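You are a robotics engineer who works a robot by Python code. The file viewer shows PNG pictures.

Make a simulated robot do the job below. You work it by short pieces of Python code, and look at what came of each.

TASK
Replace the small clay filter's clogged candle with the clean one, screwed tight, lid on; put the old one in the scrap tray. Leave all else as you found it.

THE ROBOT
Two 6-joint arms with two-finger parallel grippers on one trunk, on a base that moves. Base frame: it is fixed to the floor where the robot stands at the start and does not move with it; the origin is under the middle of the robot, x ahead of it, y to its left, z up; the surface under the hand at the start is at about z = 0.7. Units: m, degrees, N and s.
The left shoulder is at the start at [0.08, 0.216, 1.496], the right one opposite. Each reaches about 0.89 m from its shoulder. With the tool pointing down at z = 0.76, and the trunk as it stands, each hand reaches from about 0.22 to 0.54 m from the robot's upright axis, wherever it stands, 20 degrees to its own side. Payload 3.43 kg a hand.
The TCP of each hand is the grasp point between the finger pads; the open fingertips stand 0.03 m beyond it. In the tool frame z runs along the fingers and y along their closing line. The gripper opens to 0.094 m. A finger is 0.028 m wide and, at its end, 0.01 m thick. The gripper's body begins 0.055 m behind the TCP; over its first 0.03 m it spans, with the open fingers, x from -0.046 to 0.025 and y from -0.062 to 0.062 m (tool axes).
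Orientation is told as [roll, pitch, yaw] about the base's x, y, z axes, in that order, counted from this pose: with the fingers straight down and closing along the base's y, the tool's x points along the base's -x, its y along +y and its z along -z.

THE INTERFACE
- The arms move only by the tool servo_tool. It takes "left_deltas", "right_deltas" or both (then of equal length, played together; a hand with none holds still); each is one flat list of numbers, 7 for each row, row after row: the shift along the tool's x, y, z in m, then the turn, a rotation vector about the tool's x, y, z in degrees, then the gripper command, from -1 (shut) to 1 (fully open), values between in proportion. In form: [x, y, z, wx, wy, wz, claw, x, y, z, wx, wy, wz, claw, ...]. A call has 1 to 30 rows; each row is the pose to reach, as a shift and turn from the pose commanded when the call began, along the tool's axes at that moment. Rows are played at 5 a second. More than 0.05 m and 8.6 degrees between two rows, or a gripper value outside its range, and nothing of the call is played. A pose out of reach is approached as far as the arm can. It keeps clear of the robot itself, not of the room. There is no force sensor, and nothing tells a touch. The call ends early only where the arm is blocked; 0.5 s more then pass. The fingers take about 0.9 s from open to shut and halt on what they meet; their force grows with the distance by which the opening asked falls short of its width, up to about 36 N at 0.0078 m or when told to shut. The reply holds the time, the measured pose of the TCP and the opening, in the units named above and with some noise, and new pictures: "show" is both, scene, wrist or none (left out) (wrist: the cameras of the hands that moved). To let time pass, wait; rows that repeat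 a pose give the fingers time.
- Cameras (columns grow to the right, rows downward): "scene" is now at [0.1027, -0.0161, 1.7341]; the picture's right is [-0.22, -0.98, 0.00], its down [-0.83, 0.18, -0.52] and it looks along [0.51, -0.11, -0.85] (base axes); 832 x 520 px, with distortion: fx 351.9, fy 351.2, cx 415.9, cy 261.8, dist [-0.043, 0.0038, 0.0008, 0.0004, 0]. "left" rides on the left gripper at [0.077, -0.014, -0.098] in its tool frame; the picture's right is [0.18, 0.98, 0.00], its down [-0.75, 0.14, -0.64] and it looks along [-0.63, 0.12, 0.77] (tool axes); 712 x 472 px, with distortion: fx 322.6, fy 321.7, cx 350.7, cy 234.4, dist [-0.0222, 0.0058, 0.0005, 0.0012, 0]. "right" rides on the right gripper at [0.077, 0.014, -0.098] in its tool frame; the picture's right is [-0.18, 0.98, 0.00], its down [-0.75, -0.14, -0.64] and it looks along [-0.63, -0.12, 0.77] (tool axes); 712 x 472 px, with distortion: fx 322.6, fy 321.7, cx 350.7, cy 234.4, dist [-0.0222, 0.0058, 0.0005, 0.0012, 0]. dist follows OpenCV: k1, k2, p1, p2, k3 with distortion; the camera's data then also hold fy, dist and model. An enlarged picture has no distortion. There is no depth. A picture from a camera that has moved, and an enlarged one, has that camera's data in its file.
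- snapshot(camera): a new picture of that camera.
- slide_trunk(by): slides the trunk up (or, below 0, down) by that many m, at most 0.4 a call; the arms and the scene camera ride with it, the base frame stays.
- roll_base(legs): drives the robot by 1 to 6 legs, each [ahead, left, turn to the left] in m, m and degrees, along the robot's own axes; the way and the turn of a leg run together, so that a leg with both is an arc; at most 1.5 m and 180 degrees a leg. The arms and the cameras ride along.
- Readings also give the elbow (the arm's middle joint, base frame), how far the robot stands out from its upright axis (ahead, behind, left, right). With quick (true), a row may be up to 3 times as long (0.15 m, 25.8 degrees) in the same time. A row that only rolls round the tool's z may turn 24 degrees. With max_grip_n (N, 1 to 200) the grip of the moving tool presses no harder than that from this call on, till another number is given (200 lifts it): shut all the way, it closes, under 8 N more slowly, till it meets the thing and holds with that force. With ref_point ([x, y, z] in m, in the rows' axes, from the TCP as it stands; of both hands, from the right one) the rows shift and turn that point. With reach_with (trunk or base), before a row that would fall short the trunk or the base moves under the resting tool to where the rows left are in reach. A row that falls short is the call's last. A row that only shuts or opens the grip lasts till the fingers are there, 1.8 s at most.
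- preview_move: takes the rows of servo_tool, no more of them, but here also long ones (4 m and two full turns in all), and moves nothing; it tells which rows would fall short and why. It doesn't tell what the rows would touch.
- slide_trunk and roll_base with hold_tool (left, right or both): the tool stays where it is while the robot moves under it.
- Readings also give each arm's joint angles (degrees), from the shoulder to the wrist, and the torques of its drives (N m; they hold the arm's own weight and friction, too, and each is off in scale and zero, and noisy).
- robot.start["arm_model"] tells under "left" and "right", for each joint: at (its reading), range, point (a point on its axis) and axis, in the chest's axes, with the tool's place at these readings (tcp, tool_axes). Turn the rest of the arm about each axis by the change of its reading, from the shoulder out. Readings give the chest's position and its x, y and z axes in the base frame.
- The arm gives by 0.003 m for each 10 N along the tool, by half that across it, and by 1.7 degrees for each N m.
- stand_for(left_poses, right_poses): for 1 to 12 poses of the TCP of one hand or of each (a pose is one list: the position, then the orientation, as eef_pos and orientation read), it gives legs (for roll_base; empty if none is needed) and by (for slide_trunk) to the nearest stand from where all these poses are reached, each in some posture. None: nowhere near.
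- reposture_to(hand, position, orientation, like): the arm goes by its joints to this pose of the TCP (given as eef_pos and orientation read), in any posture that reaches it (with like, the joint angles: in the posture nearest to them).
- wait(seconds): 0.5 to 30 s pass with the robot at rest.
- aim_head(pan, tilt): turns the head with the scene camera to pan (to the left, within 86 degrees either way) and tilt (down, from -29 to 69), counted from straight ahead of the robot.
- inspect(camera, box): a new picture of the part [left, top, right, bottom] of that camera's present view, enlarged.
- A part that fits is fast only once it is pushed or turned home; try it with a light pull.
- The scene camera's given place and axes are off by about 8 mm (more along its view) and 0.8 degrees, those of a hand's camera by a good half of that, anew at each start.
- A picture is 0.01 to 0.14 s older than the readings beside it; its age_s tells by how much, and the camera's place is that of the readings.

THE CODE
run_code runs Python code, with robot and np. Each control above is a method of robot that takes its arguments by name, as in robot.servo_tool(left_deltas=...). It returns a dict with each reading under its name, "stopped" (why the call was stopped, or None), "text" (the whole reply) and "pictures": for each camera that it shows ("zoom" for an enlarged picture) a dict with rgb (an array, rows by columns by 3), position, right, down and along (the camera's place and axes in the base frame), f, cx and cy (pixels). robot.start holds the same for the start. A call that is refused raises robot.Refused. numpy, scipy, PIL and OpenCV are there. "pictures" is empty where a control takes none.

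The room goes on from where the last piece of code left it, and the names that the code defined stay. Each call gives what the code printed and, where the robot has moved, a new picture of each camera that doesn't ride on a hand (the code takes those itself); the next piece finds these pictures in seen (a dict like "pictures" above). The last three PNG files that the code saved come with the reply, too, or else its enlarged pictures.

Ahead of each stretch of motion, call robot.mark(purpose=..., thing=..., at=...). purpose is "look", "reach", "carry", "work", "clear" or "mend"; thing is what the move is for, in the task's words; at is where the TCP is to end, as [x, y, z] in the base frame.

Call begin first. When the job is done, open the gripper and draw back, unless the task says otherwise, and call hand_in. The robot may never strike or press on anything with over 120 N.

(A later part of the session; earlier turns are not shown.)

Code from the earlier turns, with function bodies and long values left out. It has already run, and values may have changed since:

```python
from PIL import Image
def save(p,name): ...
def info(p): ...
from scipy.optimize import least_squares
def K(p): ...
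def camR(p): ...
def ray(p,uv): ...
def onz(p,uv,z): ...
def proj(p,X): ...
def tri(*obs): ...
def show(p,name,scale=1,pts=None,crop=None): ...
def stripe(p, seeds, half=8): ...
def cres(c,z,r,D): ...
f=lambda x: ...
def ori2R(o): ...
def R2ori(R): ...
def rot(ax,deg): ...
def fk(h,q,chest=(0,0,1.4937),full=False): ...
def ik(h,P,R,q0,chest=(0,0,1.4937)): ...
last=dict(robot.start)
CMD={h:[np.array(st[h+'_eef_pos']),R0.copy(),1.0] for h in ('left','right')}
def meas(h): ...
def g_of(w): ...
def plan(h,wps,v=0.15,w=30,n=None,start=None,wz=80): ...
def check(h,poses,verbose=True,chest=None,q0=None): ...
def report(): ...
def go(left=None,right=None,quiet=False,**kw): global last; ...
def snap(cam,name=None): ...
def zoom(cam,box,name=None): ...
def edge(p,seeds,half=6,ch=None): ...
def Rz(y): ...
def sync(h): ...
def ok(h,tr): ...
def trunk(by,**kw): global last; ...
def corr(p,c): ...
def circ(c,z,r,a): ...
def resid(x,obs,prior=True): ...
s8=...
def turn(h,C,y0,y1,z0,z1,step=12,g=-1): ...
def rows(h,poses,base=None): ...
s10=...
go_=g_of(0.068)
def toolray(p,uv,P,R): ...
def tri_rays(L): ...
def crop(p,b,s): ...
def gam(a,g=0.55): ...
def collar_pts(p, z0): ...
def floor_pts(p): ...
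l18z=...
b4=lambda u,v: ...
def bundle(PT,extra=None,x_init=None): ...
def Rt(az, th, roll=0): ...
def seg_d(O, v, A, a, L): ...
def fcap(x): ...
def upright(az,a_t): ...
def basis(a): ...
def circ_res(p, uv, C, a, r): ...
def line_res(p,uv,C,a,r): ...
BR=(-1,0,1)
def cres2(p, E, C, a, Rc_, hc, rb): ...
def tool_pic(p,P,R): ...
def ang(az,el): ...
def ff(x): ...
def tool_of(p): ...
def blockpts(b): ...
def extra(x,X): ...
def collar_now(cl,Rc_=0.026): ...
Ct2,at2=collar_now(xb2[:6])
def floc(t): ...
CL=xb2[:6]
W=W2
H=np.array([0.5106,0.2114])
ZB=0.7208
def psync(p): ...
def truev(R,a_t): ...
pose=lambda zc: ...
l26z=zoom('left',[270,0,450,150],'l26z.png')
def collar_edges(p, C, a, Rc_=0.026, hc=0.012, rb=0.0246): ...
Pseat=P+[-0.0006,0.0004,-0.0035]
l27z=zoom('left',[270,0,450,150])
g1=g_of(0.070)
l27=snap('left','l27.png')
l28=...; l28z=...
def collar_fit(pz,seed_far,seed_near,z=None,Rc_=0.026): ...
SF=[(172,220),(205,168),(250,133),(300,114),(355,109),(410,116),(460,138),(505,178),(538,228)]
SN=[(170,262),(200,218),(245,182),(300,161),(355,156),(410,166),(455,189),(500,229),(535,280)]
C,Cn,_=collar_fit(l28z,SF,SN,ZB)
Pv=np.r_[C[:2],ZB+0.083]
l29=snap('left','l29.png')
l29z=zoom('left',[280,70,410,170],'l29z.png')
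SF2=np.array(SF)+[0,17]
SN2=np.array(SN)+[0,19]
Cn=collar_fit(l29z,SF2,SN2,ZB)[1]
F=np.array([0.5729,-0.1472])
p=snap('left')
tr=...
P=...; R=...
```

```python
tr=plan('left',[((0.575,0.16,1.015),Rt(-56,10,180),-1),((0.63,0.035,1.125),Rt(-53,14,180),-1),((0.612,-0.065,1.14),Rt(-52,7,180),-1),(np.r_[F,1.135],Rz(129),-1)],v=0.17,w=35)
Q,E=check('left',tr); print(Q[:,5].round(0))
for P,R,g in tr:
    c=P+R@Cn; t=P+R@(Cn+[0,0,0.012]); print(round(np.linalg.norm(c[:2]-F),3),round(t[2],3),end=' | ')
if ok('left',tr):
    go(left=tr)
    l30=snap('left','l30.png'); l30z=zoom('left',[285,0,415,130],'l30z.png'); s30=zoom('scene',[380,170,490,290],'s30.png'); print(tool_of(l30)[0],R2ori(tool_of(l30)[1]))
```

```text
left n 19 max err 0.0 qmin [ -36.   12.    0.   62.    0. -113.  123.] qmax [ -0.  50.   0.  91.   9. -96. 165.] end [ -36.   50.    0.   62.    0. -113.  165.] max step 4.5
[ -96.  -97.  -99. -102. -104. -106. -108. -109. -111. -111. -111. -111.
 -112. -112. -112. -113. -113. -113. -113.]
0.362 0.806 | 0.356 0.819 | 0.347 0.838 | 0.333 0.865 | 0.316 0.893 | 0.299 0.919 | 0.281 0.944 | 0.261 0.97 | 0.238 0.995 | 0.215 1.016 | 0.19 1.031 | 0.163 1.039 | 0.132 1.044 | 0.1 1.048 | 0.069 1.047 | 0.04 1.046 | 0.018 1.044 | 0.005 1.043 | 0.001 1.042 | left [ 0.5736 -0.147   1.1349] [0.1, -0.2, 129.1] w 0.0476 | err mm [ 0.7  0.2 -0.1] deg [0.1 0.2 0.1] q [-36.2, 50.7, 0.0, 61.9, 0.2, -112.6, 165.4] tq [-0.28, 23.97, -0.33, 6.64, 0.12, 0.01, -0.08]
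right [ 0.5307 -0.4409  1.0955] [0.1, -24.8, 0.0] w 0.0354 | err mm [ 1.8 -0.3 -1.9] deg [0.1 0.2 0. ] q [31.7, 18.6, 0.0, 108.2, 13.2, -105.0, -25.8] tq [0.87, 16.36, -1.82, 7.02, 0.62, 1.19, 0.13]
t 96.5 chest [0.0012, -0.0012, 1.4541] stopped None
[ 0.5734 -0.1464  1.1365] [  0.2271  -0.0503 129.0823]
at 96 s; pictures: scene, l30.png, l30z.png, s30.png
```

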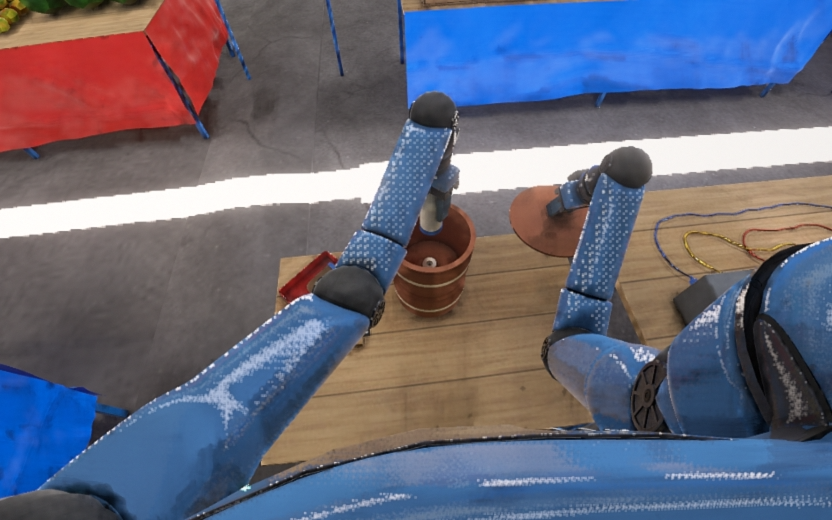

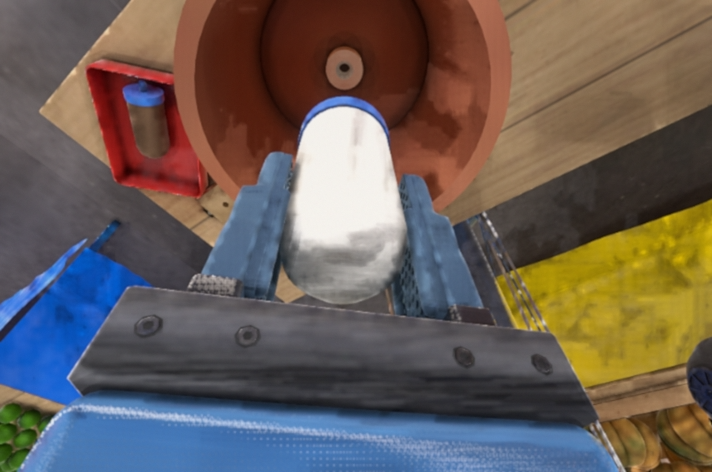

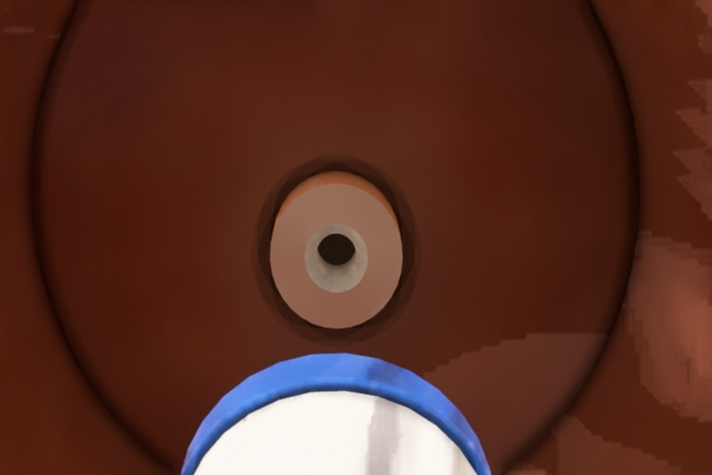

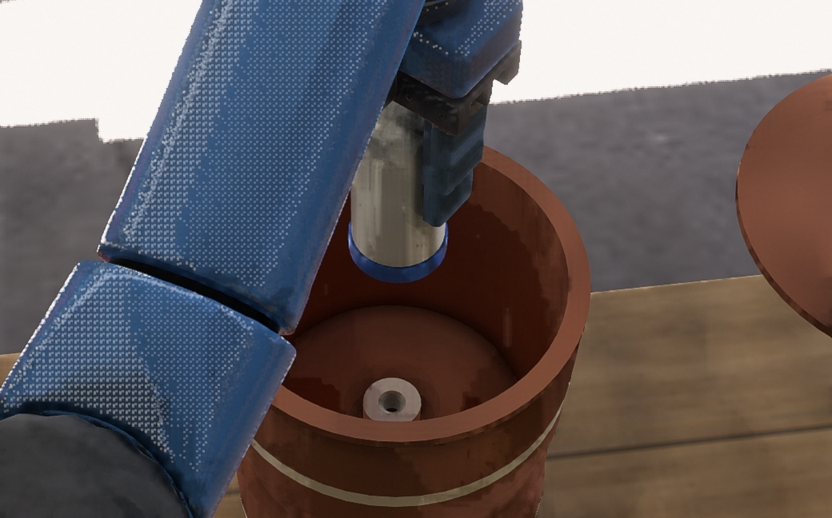

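```python
print('socket',onz(corr(l30z,CL),(336.5,259),0.8895),onz(corr(l18z,CL),(338,256),0.8895))
P,R=psync(l30)
F2=np.array([0.5733,-0.1469])
tr=plan('left',[(np.r_[F2,0.995],Rz(129),-1)],v=0.10)
go(left=tr,quiet=True)
l31=snap('left'); P,R=tool_of(l31); print(P,R2ori(R),last['left_joint torques'])
psync(l31)
tr=plan('left',[(np.r_[F2,0.977],Rz(129),-1)],v=0.02)
go(left=tr)
l32=snap('left','l32.png'); l32z=zoom('left',[280,70,410,170],'l32z.png'); s32=zoom('scene',[380,200,490,320],'s32.png'); print(tool_of(l32)[0],R2ori(tool_of(l32)[1]))
```

```text
socket [ 0.5734 -0.1464  0.8895] [ 0.5721 -0.1477  0.8895]
[ 0.5727 -0.1477  0.9967] [ -0.0765   0.2652 129.0282] [-0.83, 23.02, -0.5, 7.48, 0.01, -0.01, -0.03]
left [ 0.5738 -0.1473  0.9779] [-0.2, -0.1, 129.0] w 0.0476 | err mm [ 0.5 -0.4  0.9] deg [ 0.2 -0.1 -0. ] q [-36.2, 49.3, 0.0, 35.9, -0.1, -85.3, 165.3] tq [-0.17, 20.09, -0.7, 5.57, -0.37, -0.27, -0.01]
right [ 0.5293 -0.4416  1.0965] [0.1, -24.8, 0.0] w 0.0354 | err mm [ 0.4 -1.  -0.9] deg [0.1 0.2 0. ] q [31.7, 18.6, 0.0, 108.2, 13.2, -104.9, -25.8] tq [0.96, 15.84, -1.65, 6.65, 0.64, 1.2, 0.06]
t 100.2 chest [-0.0006, -0.0012, 1.4543] stopped None
[ 0.5741 -0.1474  0.9796] [ -0.1116  -0.143  129.0576]
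at 100 s; pictures: scene, l32.png, l32z.png, s32.png
```

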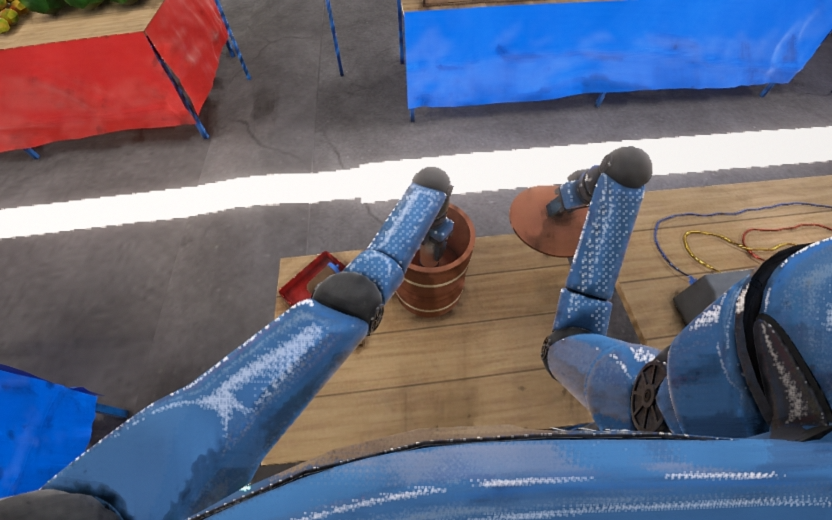

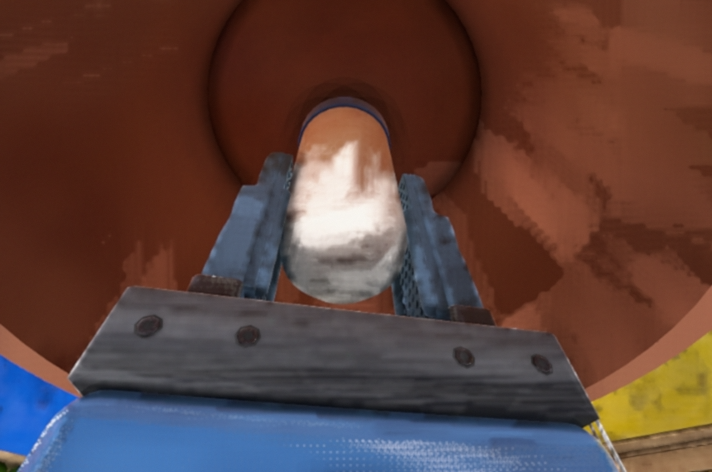

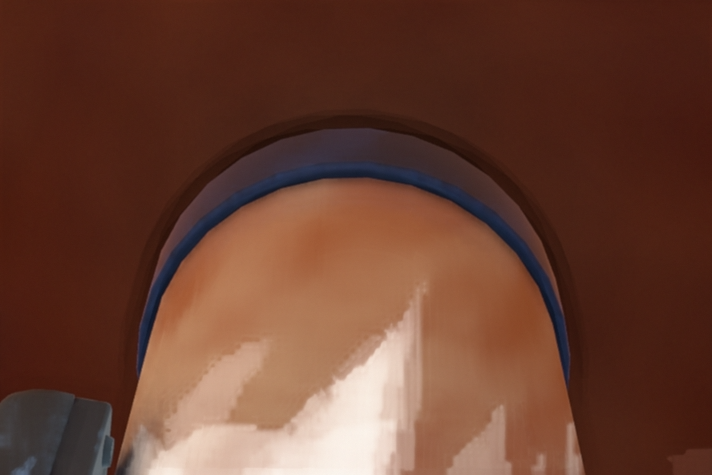

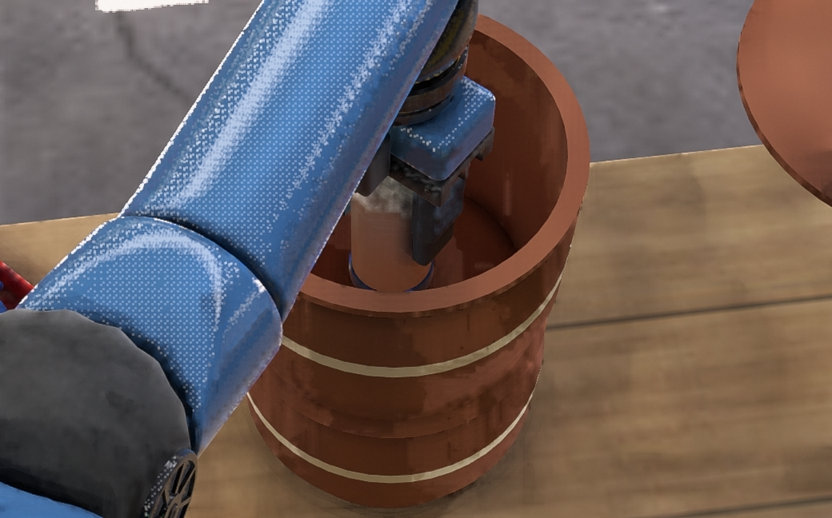

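```python
robot.mark(purpose='work',thing='clean candle',at=[F2[0],F2[1],0.974])
tr=turn('left',F2,129,-20,0.977,0.9745,step=12)
go(left=tr)
l33=snap('left','l33.png'); l33z=zoom('left',[280,70,410,170],'l33z.png'); print(tool_of(l33)[0],R2ori(tool_of(l33)[1]))
```

```text
left [ 0.5746 -0.1477  0.977 ] [0.1, -0.1, -19.9] w 0.0474 | err mm [ 1.3 -0.8  2.5] deg [ 0.1 -0.1  0.1] q [-36.2, 49.5, 0.0, 35.4, 0.0, -84.7, 16.3] tq [0.27, 18.5, -0.34, 4.58, -0.2, 0.29, -0.14]
right [ 0.5285 -0.4417  1.0973] [0.1, -24.8, 0.0] w 0.0354 | err mm [-0.4 -1.1 -0.1] deg [0.1 0.2 0. ] q [31.7, 18.6, 0.0, 108.2, 13.2, -105.0, -25.8] tq [0.83, 16.46, -1.5, 6.76, 0.66, 1.16, 0.09]
t 103.4 chest [-0.001, -0.0005, 1.4556] stopped None
[ 0.5745 -0.1475  0.9781] [ -0.0276  -0.1524 -19.8868]
at 103 s; pictures: scene, l33.png, l33z.png
```

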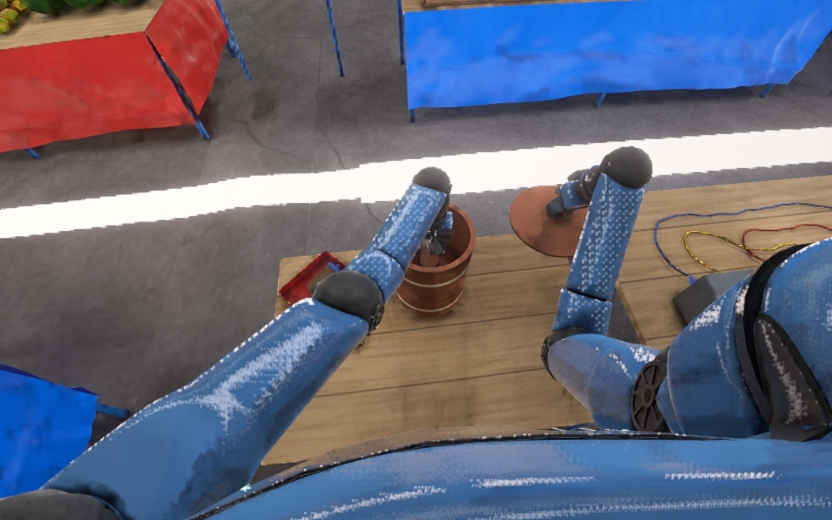

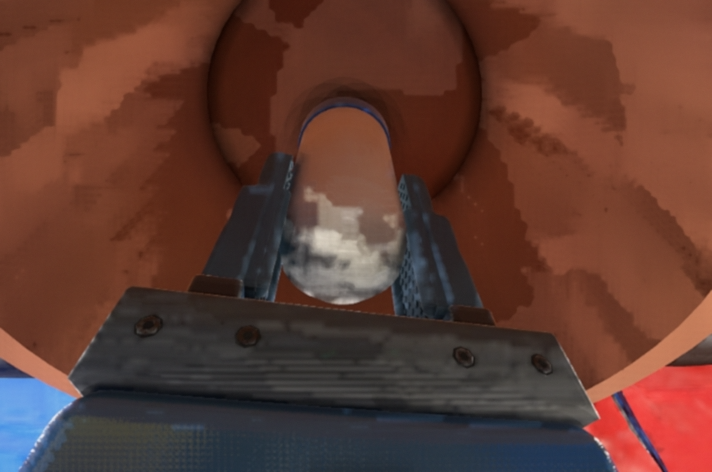

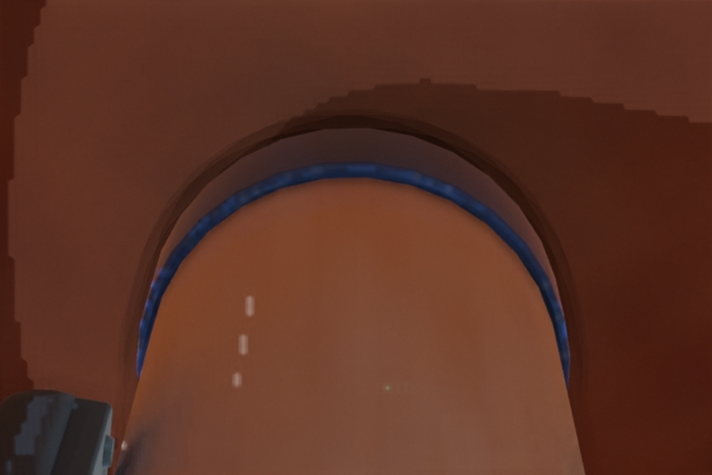

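```python
F2=np.array([0.5737,-0.1471])
tr=turn('left',F2,-20,-201,0.9745,0.974,step=18)
go(left=tr)
l34=snap('left'); print(tool_of(l34)[0],R2ori(tool_of(l34)[1]))
go(left=[[np.r_[F2,0.977],Rz(-201),-1],[np.r_[F2,0.9805],Rz(-201),-1]])
l35=snap('left','l35.png'); print(tool_of(l35)[0],R2ori(tool_of(l35)[1]))
```

```text
left [ 0.5757 -0.1481  0.976 ] [0.0, -0.1, 159.0] w 0.0474 | err mm [ 2. -1.  2.] deg [0.  0.1 0. ] q [-36.2, 49.6, 0.0, 35.0, 0.1, -84.6, -164.8] tq [0.27, 18.72, -0.62, 4.09, -0.22, 0.19, -0.15]
right [ 0.5285 -0.4418  1.0974] [0.1, -24.8, 0.0] w 0.0354 | err mm [-0.4 -1.2  0. ] deg [0.1 0.2 0. ] q [31.8, 18.6, 0.0, 108.2, 13.2, -105.0, -25.8] tq [0.86, 16.49, -1.66, 6.96, 0.65, 1.14, 0.13]
t 106.1 chest [-0.0009, -0.0005, 1.4556] stopped None
[ 0.5743 -0.1462  0.9761] [  0.0357   0.0112 159.057 ]
left [ 0.5757 -0.1481  0.976 ] [0.0, -0.1, 159.0] w 0.0474 | err mm [ 2.  -1.  -4.5] deg [0.  0.1 0. ] q [-36.2, 48.8, 0.0, 36.9, 0.0, -85.5, -164.8] tq [0.24, 26.21, -0.7, 8.59, -0.38, -0.37, -0.09]
right [ 0.5313 -0.442   1.097 ] [0.2, -24.8, -0.2] w 0.0354 | err mm [ 2.4 -1.4 -0.4] deg [ 0.2  0.2 -0.1] q [31.8, 18.7, 0.0, 108.2, 13.2, -105.0, -25.7] tq [0.81, 16.79, -1.68, 7.08, 0.62, 1.05, 0.09]
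t 106.7 chest [0.0028, -0.0026, 1.4536] stopped None
[ 0.5743 -0.1463  0.9761] [  0.0437   0.0075 159.0035]
at 107 s; pictures: scene, l35.png
```

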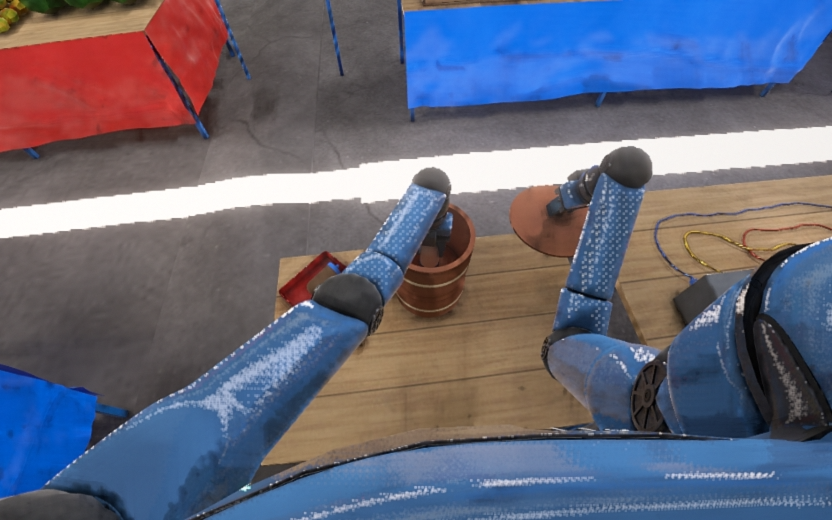

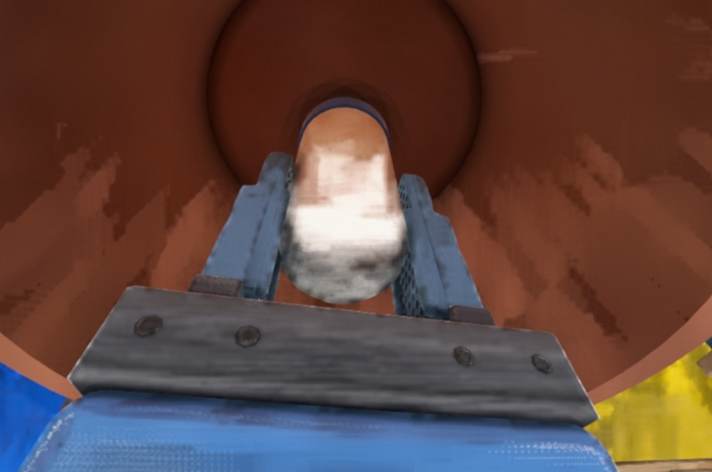

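```python
F2=np.array([0.5733,-0.1470])
robot.mark(purpose='work',thing='clean candle',at=[F2[0],F2[1],0.972])
def rewind(z0,z1,y0=-201,y1=129,gn=12):
    tr=[[np.r_[F2,z0],Rz(y0),-1],[np.r_[F2,z0],Rz(y0),go_]]+turn('left',F2,y0,y1,z0,z1,step=22,g=go_)+[[np.r_[F2,z1],Rz(y1),-1]]
    assert ok('left',tr)
    go(left=tr,quiet=True,max_grip_n=gn)
def state(tag=''):
    p=snap('left'); P,R=tool_of(p); print(tag,P,R2ori(R).round(1),'w',last['left_width'],'tq',last['left_joint torques'],last['stopped']); return p
rewind(0.976,0.975)
p=state('regrip'); l36z=zoom('left',[280,70,410,170])
go(left=turn('left',F2,129,-36,0.975,0.973,step=18),quiet=True); p=state('half')
s36=zoom('scene',[380,200,490,320],'s36.png')
```

```text
regrip [ 0.5735 -0.1468  0.9746] [ -0.   -0.2 128.7] w 0.0487 tq [-1.05, 23.21, -0.53, 6.09, 0.3, 0.09, -0.03] None
half [ 0.5736 -0.1477  0.9719] [ -0.1   0.  -36.4] w 0.0486 tq [-1.14, 20.11, -0.46, 4.98, -0.01, -0.58, -0.07] None
at 115 s; pictures: scene, s36.png
```

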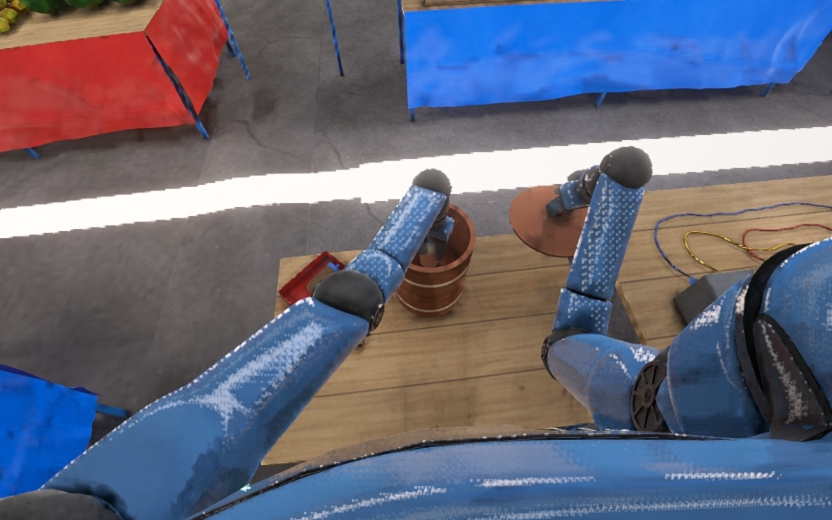

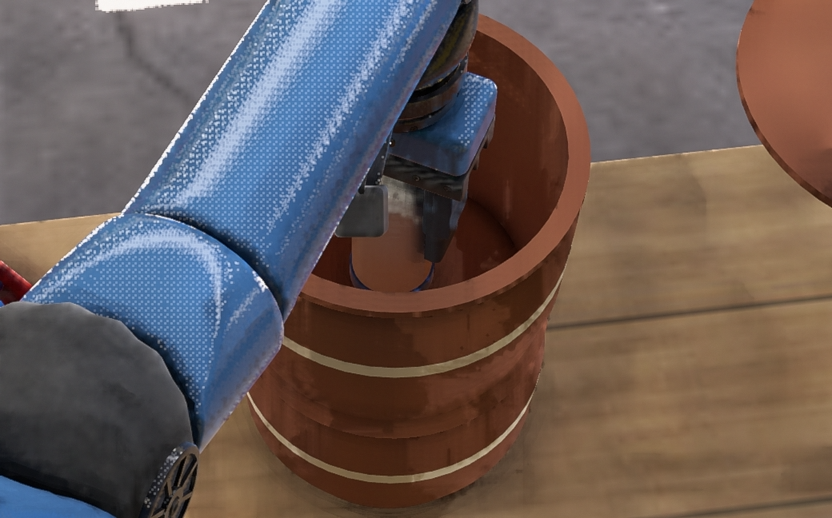

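```python
go(left=turn('left',F2,-36,-201,0.973,0.972,step=18),quiet=True); p=state('end2'); l37=p
s37=zoom('scene',[380,200,490,320]); l37z=zoom('left',[280,70,410,170])
b=(335,235,455,315)
Image.fromarray(gam(np.vstack([np.hstack([crop(s8,b,5),crop(s32,b,5)]),np.hstack([crop(s36,b,5),crop(s37,b,5)])]))).save('c1.png')
```

```text
end2 [ 0.5743 -0.1474  0.9731] [ -0.    0.  158.7] w 0.0486 tq [-0.15, 19.37, -0.7, 5.34, 0.14, -0.45, -0.13] None
at 118 s; pictures: scene, c1.png
```

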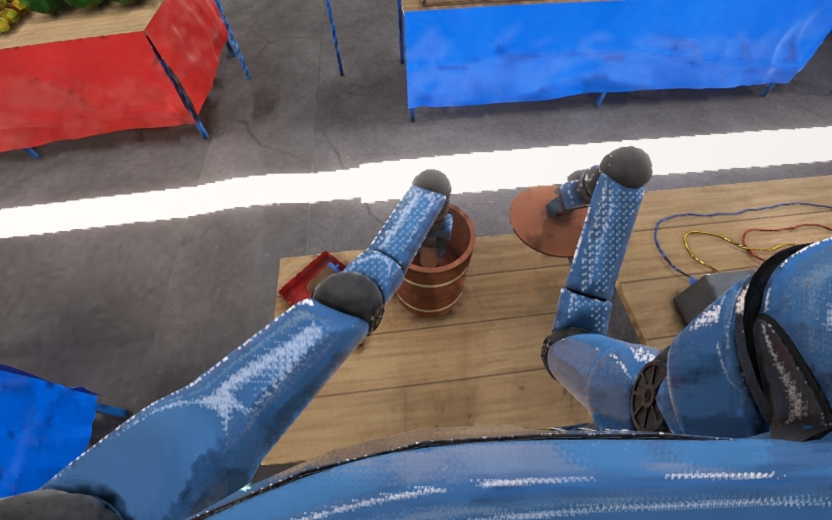

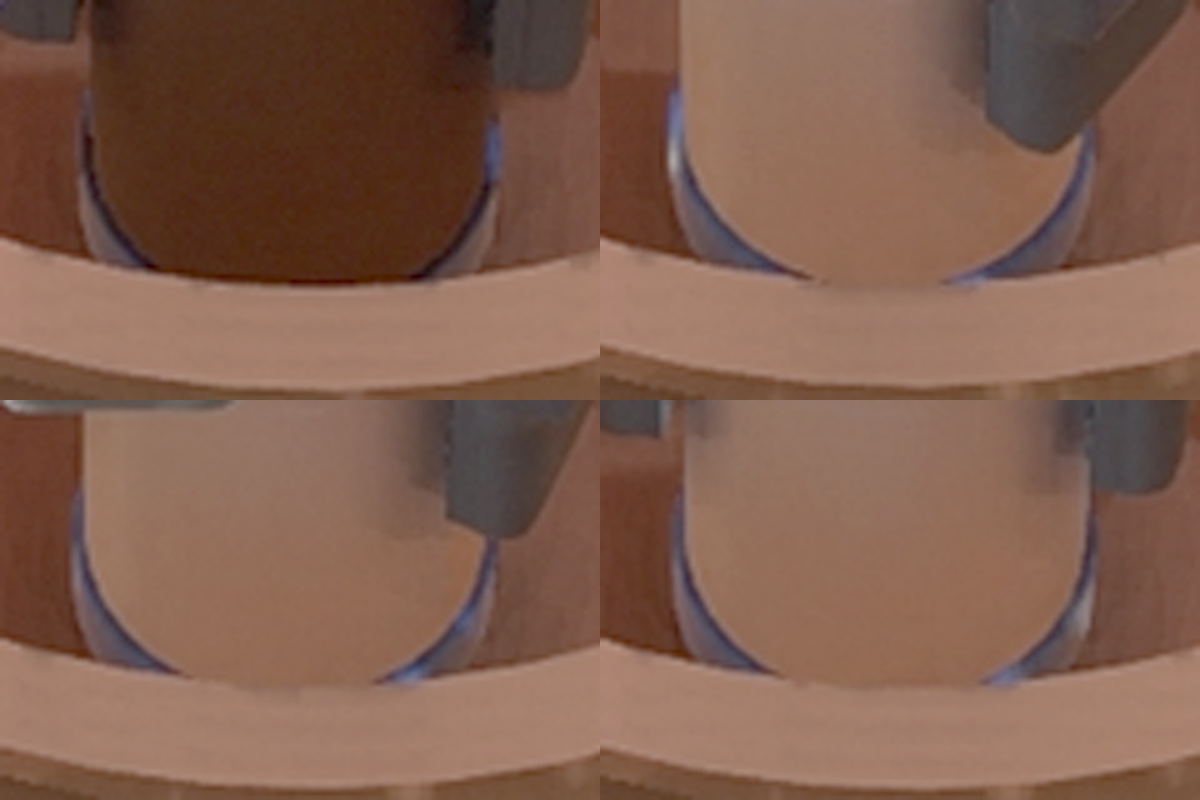

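```python
rewind(0.973,0.973); p=state('regrip')
go(left=turn('left',F2,129,-36,0.973,0.972,step=18),quiet=True); p=state('half')
if abs(last['left_joint torques'][6])<0.25:
    go(left=turn('left',F2,-36,-201,0.972,0.9712,step=18),quiet=True); p=state('end3')
s38=zoom('scene',[380,200,490,320],'s38.png'); l38z=zoom('left',[280,70,410,170])
Image.fromarray(gam(np.vstack([np.hstack([crop(s8,b,5),crop(s10,b,5)]),np.hstack([crop(s38,b,5),crop(s37,b,5)])]))).save('c1.png')
```

```text
regrip [ 0.5734 -0.1461  0.9714] [ -0.1  -0.3 129. ] w 0.048 tq [-1.08, 23.3, -0.7, 6.79, 0.21, 0.15, -0.04] None
half [ 0.5756 -0.1486  0.9707] [  0.   -0.  -36.5] w 0.048 tq [0.0, 19.4, -0.39, 5.3, -0.16, -0.81, -0.04] None
end3 [ 0.5732 -0.1465  0.9702] [  0.    0.1 158.8] w 0.048 tq [0.65, 22.86, -0.68, 6.19, -0.35, -0.03, -0.07] None
at 129 s; pictures: scene, s38.png, c1.png
```

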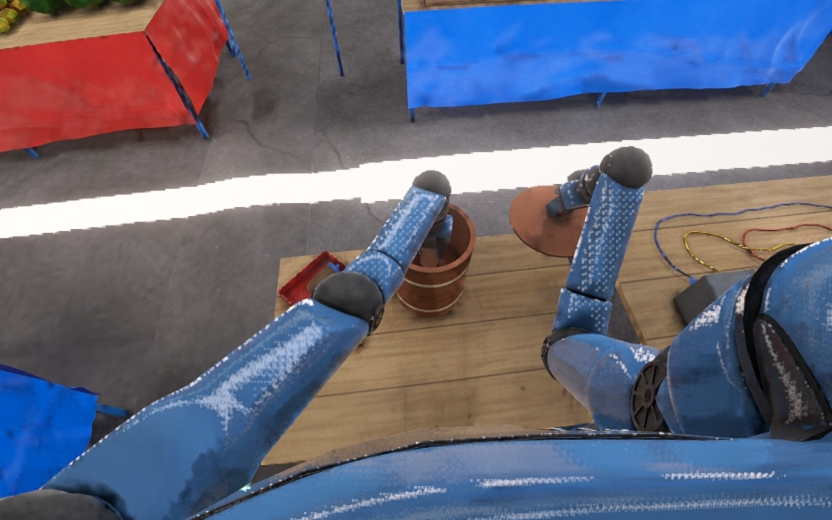

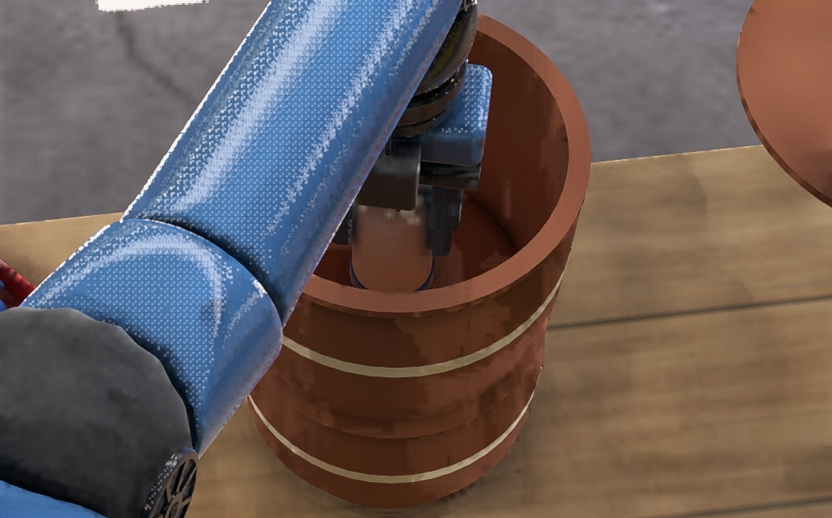

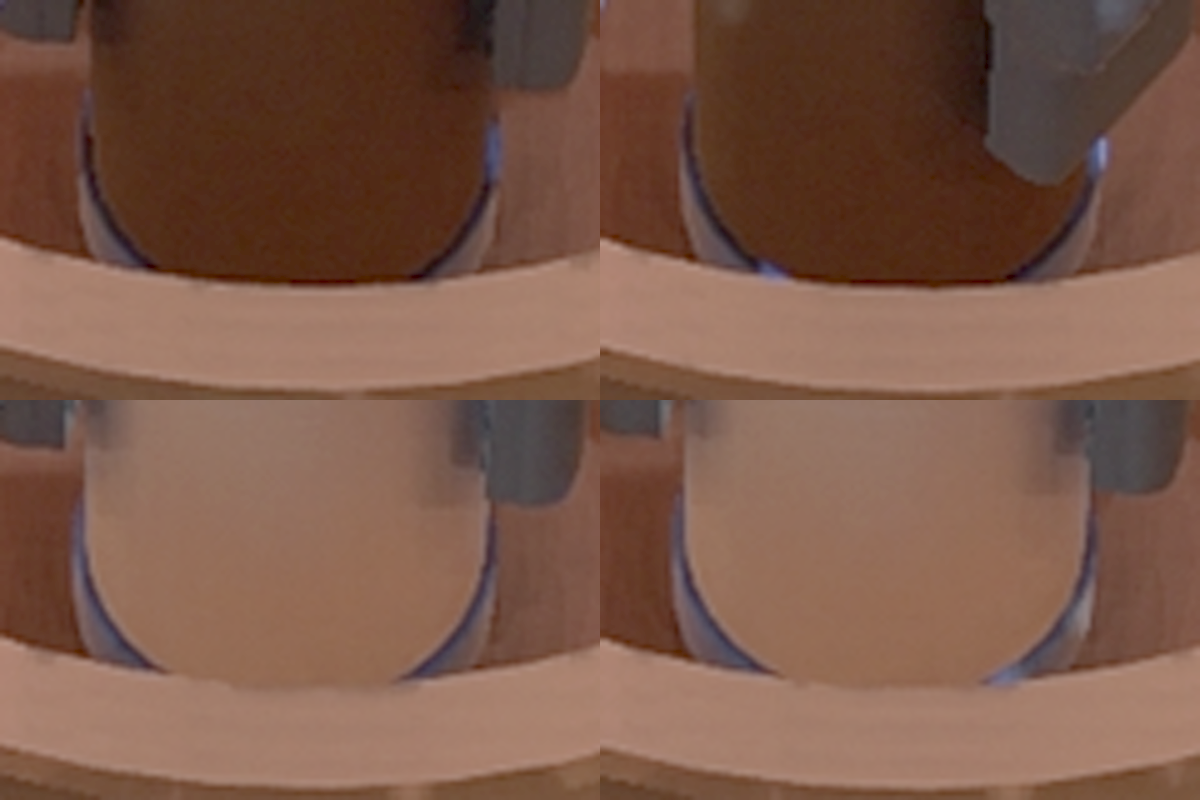

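```python
rewind(0.971,0.971); p=state('regrip')
y=129; z=0.971
while y>-200:
    y2=max(y-55,-201); z2_=z-0.0003
    go(left=turn('left',F2,y,y2,z,z2_,step=14),quiet=True); y=y2; z=z2_; p=state(str(y))
    if abs(last['left_joint torques'][6])>0.25 or last['stopped']: break
s39=zoom('scene',[380,200,490,320],'s39.png'); l39z=zoom('left',[280,70,410,170])
Image.fromarray(gam(np.vstack([np.hstack([crop(s8,b,5),crop(s10,b,5)]),np.hstack([crop(s39,b,5),crop(s38,b,5)])]))).save('c1.png')
```

```text
regrip [ 0.5738 -0.1464  0.9696] [ -0.2   0.1 129. ] w 0.0488 tq [0.13, 23.25, -0.82, 6.13, -0.26, -0.22, 0.0] None
74 [ 0.5742 -0.1465  0.9695] [-0.1 -0.1 73.5] w 0.0479 tq [-0.85, 21.47, -0.76, 5.97, 0.11, -0.7, -0.04] None
19 [ 0.5749 -0.1483  0.9691] [ 0.   0.1 19.4] w 0.0485 tq [-0.29, 21.47, -0.41, 5.34, -0.19, -0.33, -0.42] None
at 139 s; pictures: scene, s39.png, c1.png
```

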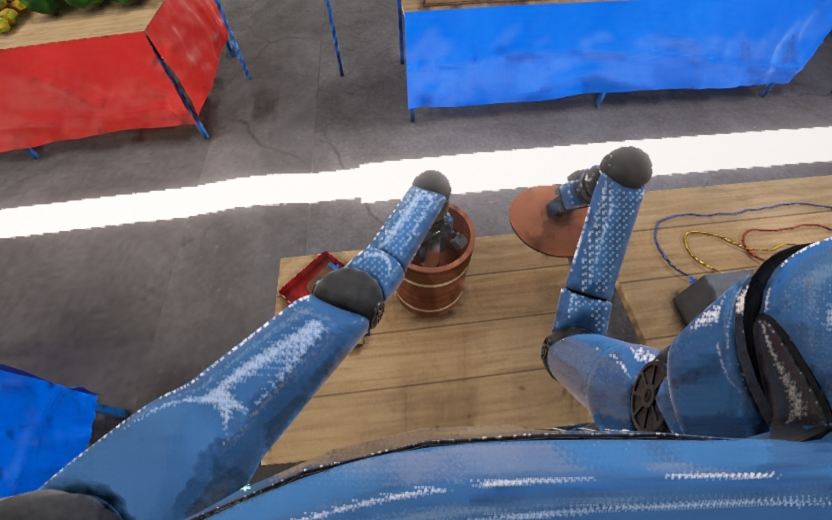

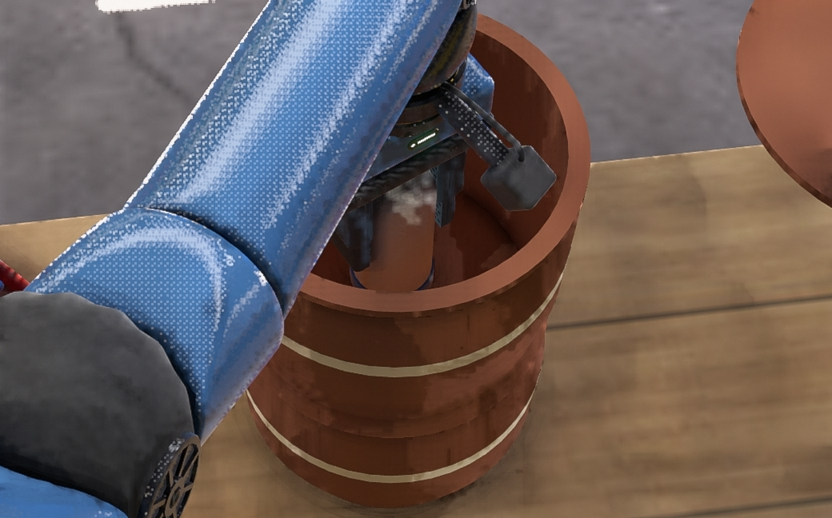

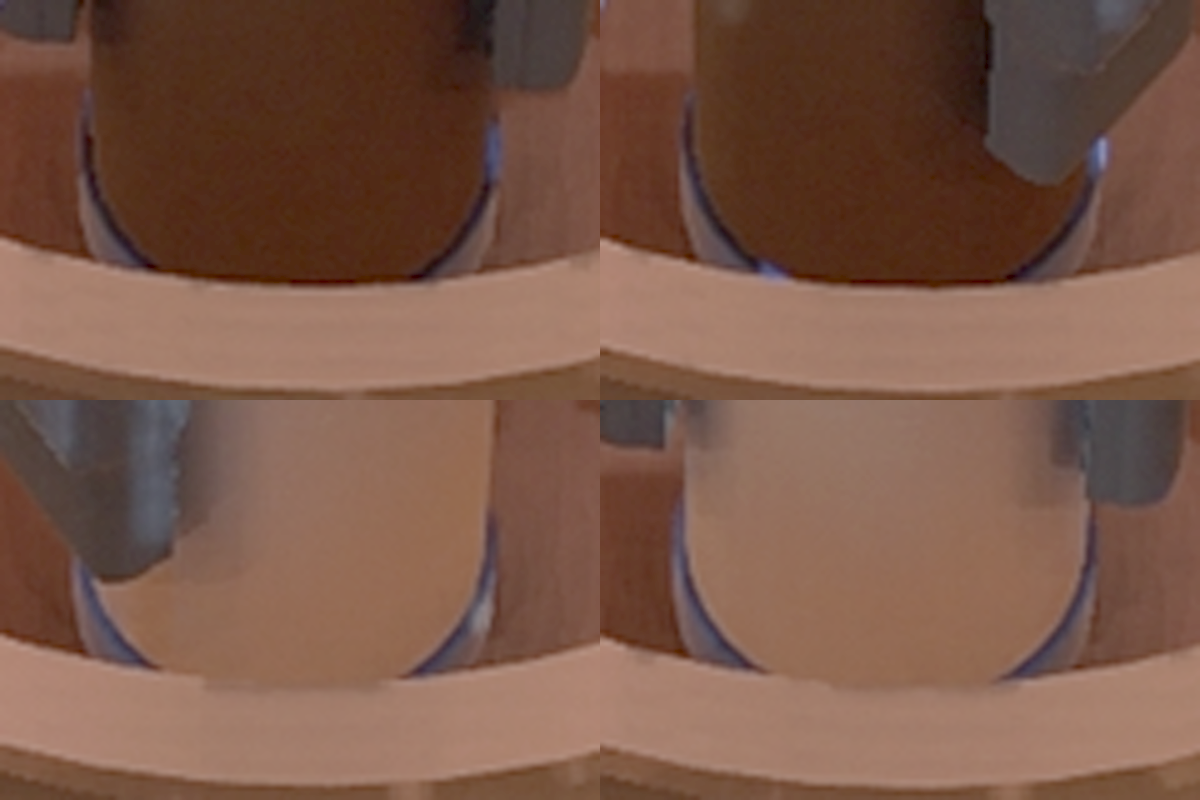

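```python
go(left=[[np.r_[F2,z],Rz(y),-1],[np.r_[F2,z],Rz(y-4),-1],[np.r_[F2,z],Rz(y-8),-1]],quiet=True,max_grip_n=200); y-=8; p=state(str(y))
for i in range(2):
    if abs(last['left_joint torques'][6])>0.9 or last['stopped']: break
    go(left=[[np.r_[F2,z],Rz(y-5),-1],[np.r_[F2,z],Rz(y-10),-1]],quiet=True); y-=10; p=state(str(y))
s40=zoom('scene',[380,200,490,320],'s40.png'); l40=snap('left','l40.png')
b2=(240,260,600,515)
Image.fromarray(gam(np.hstack([crop(s39,b2,2),crop(s40,b2,2)]),.7)).save('c2.png')
```

```text
11 [ 0.5745 -0.1476  0.9693] [ 0.   0.1 12.4] w 0.0485 tq [-1.59, 21.13, -0.24, 5.77, -0.07, -0.29, -1.03] None
at 140 s; pictures: scene, s40.png, l40.png, c2.png
```

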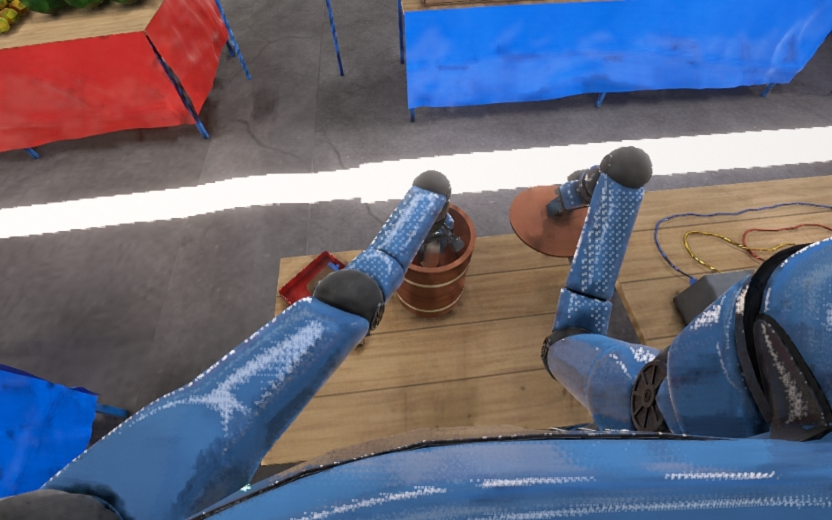

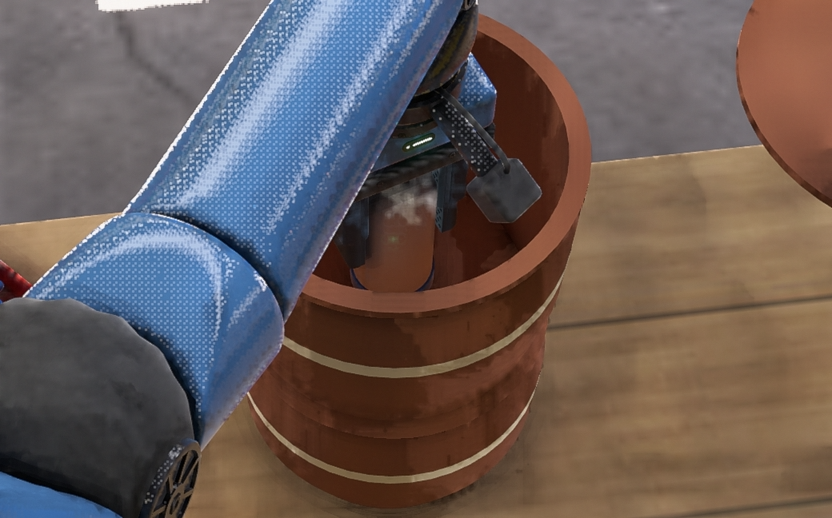

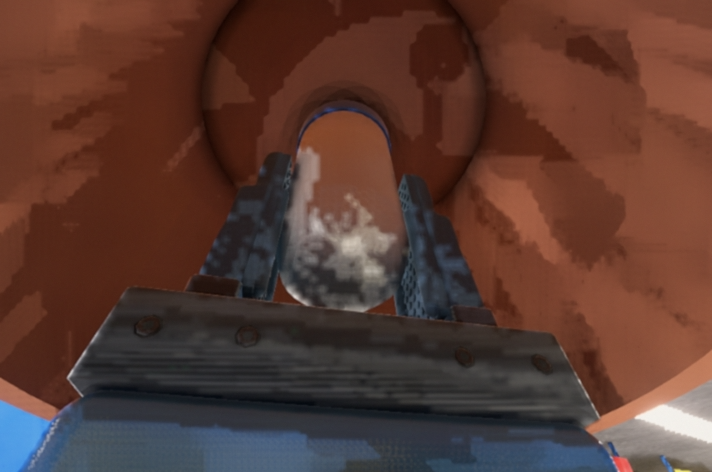

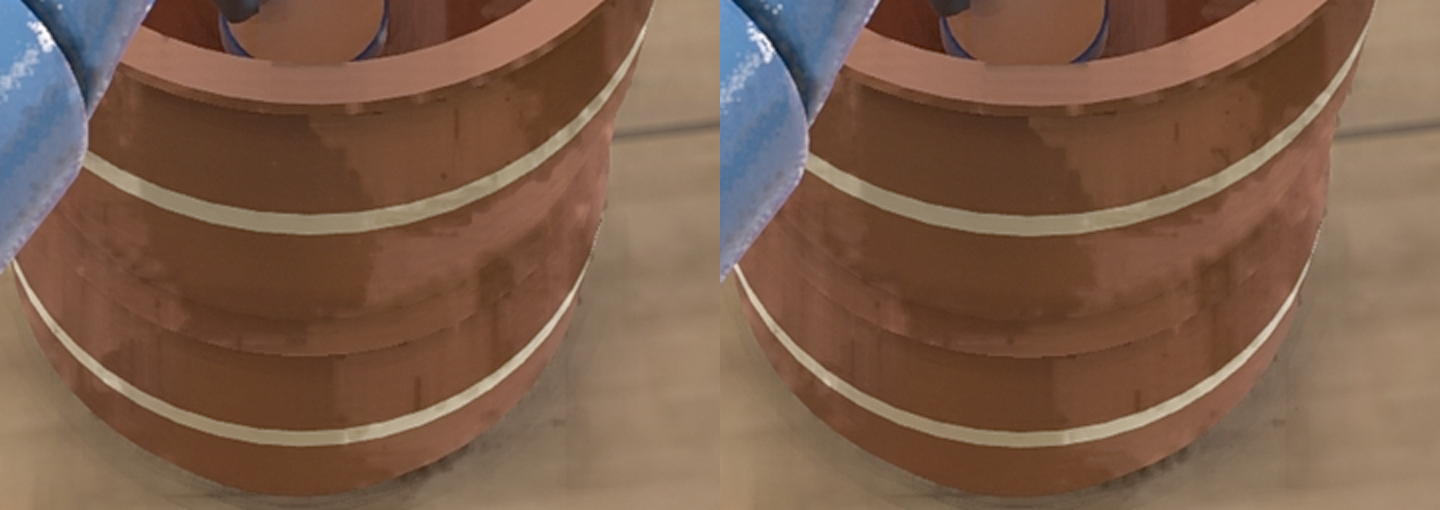

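```python
l40z=zoom('left',[280,70,410,170])
go(left=[[np.r_[F2,z],Rz(y-4),-1],[np.r_[F2,z],Rz(y-8),-1],[np.r_[F2,z],Rz(y-12),-1]],quiet=True); y-=12; p=state(str(y))
s41=zoom('scene',[380,200,490,320]); l41z=zoom('left',[280,70,410,170])
Image.fromarray(gam(np.hstack([crop(s40,b2,2),crop(s41,b2,2)]),.7)).save('c2.png')
Image.fromarray(gam(np.vstack([np.hstack([l39z['rgb'],l40z['rgb']]),np.hstack([l41z['rgb'],l38z['rgb']])]).astype(np.uint8),.7)).save('c3.png')
```

```text
-1 [ 0.5741 -0.1494  0.9675] [ 0.  -0.1 -0.3] w 0.048 tq [-0.63, 21.99, -0.78, 5.98, -0.34, -0.32, -0.69] None
at 141 s; pictures: scene, c2.png, c3.png
```

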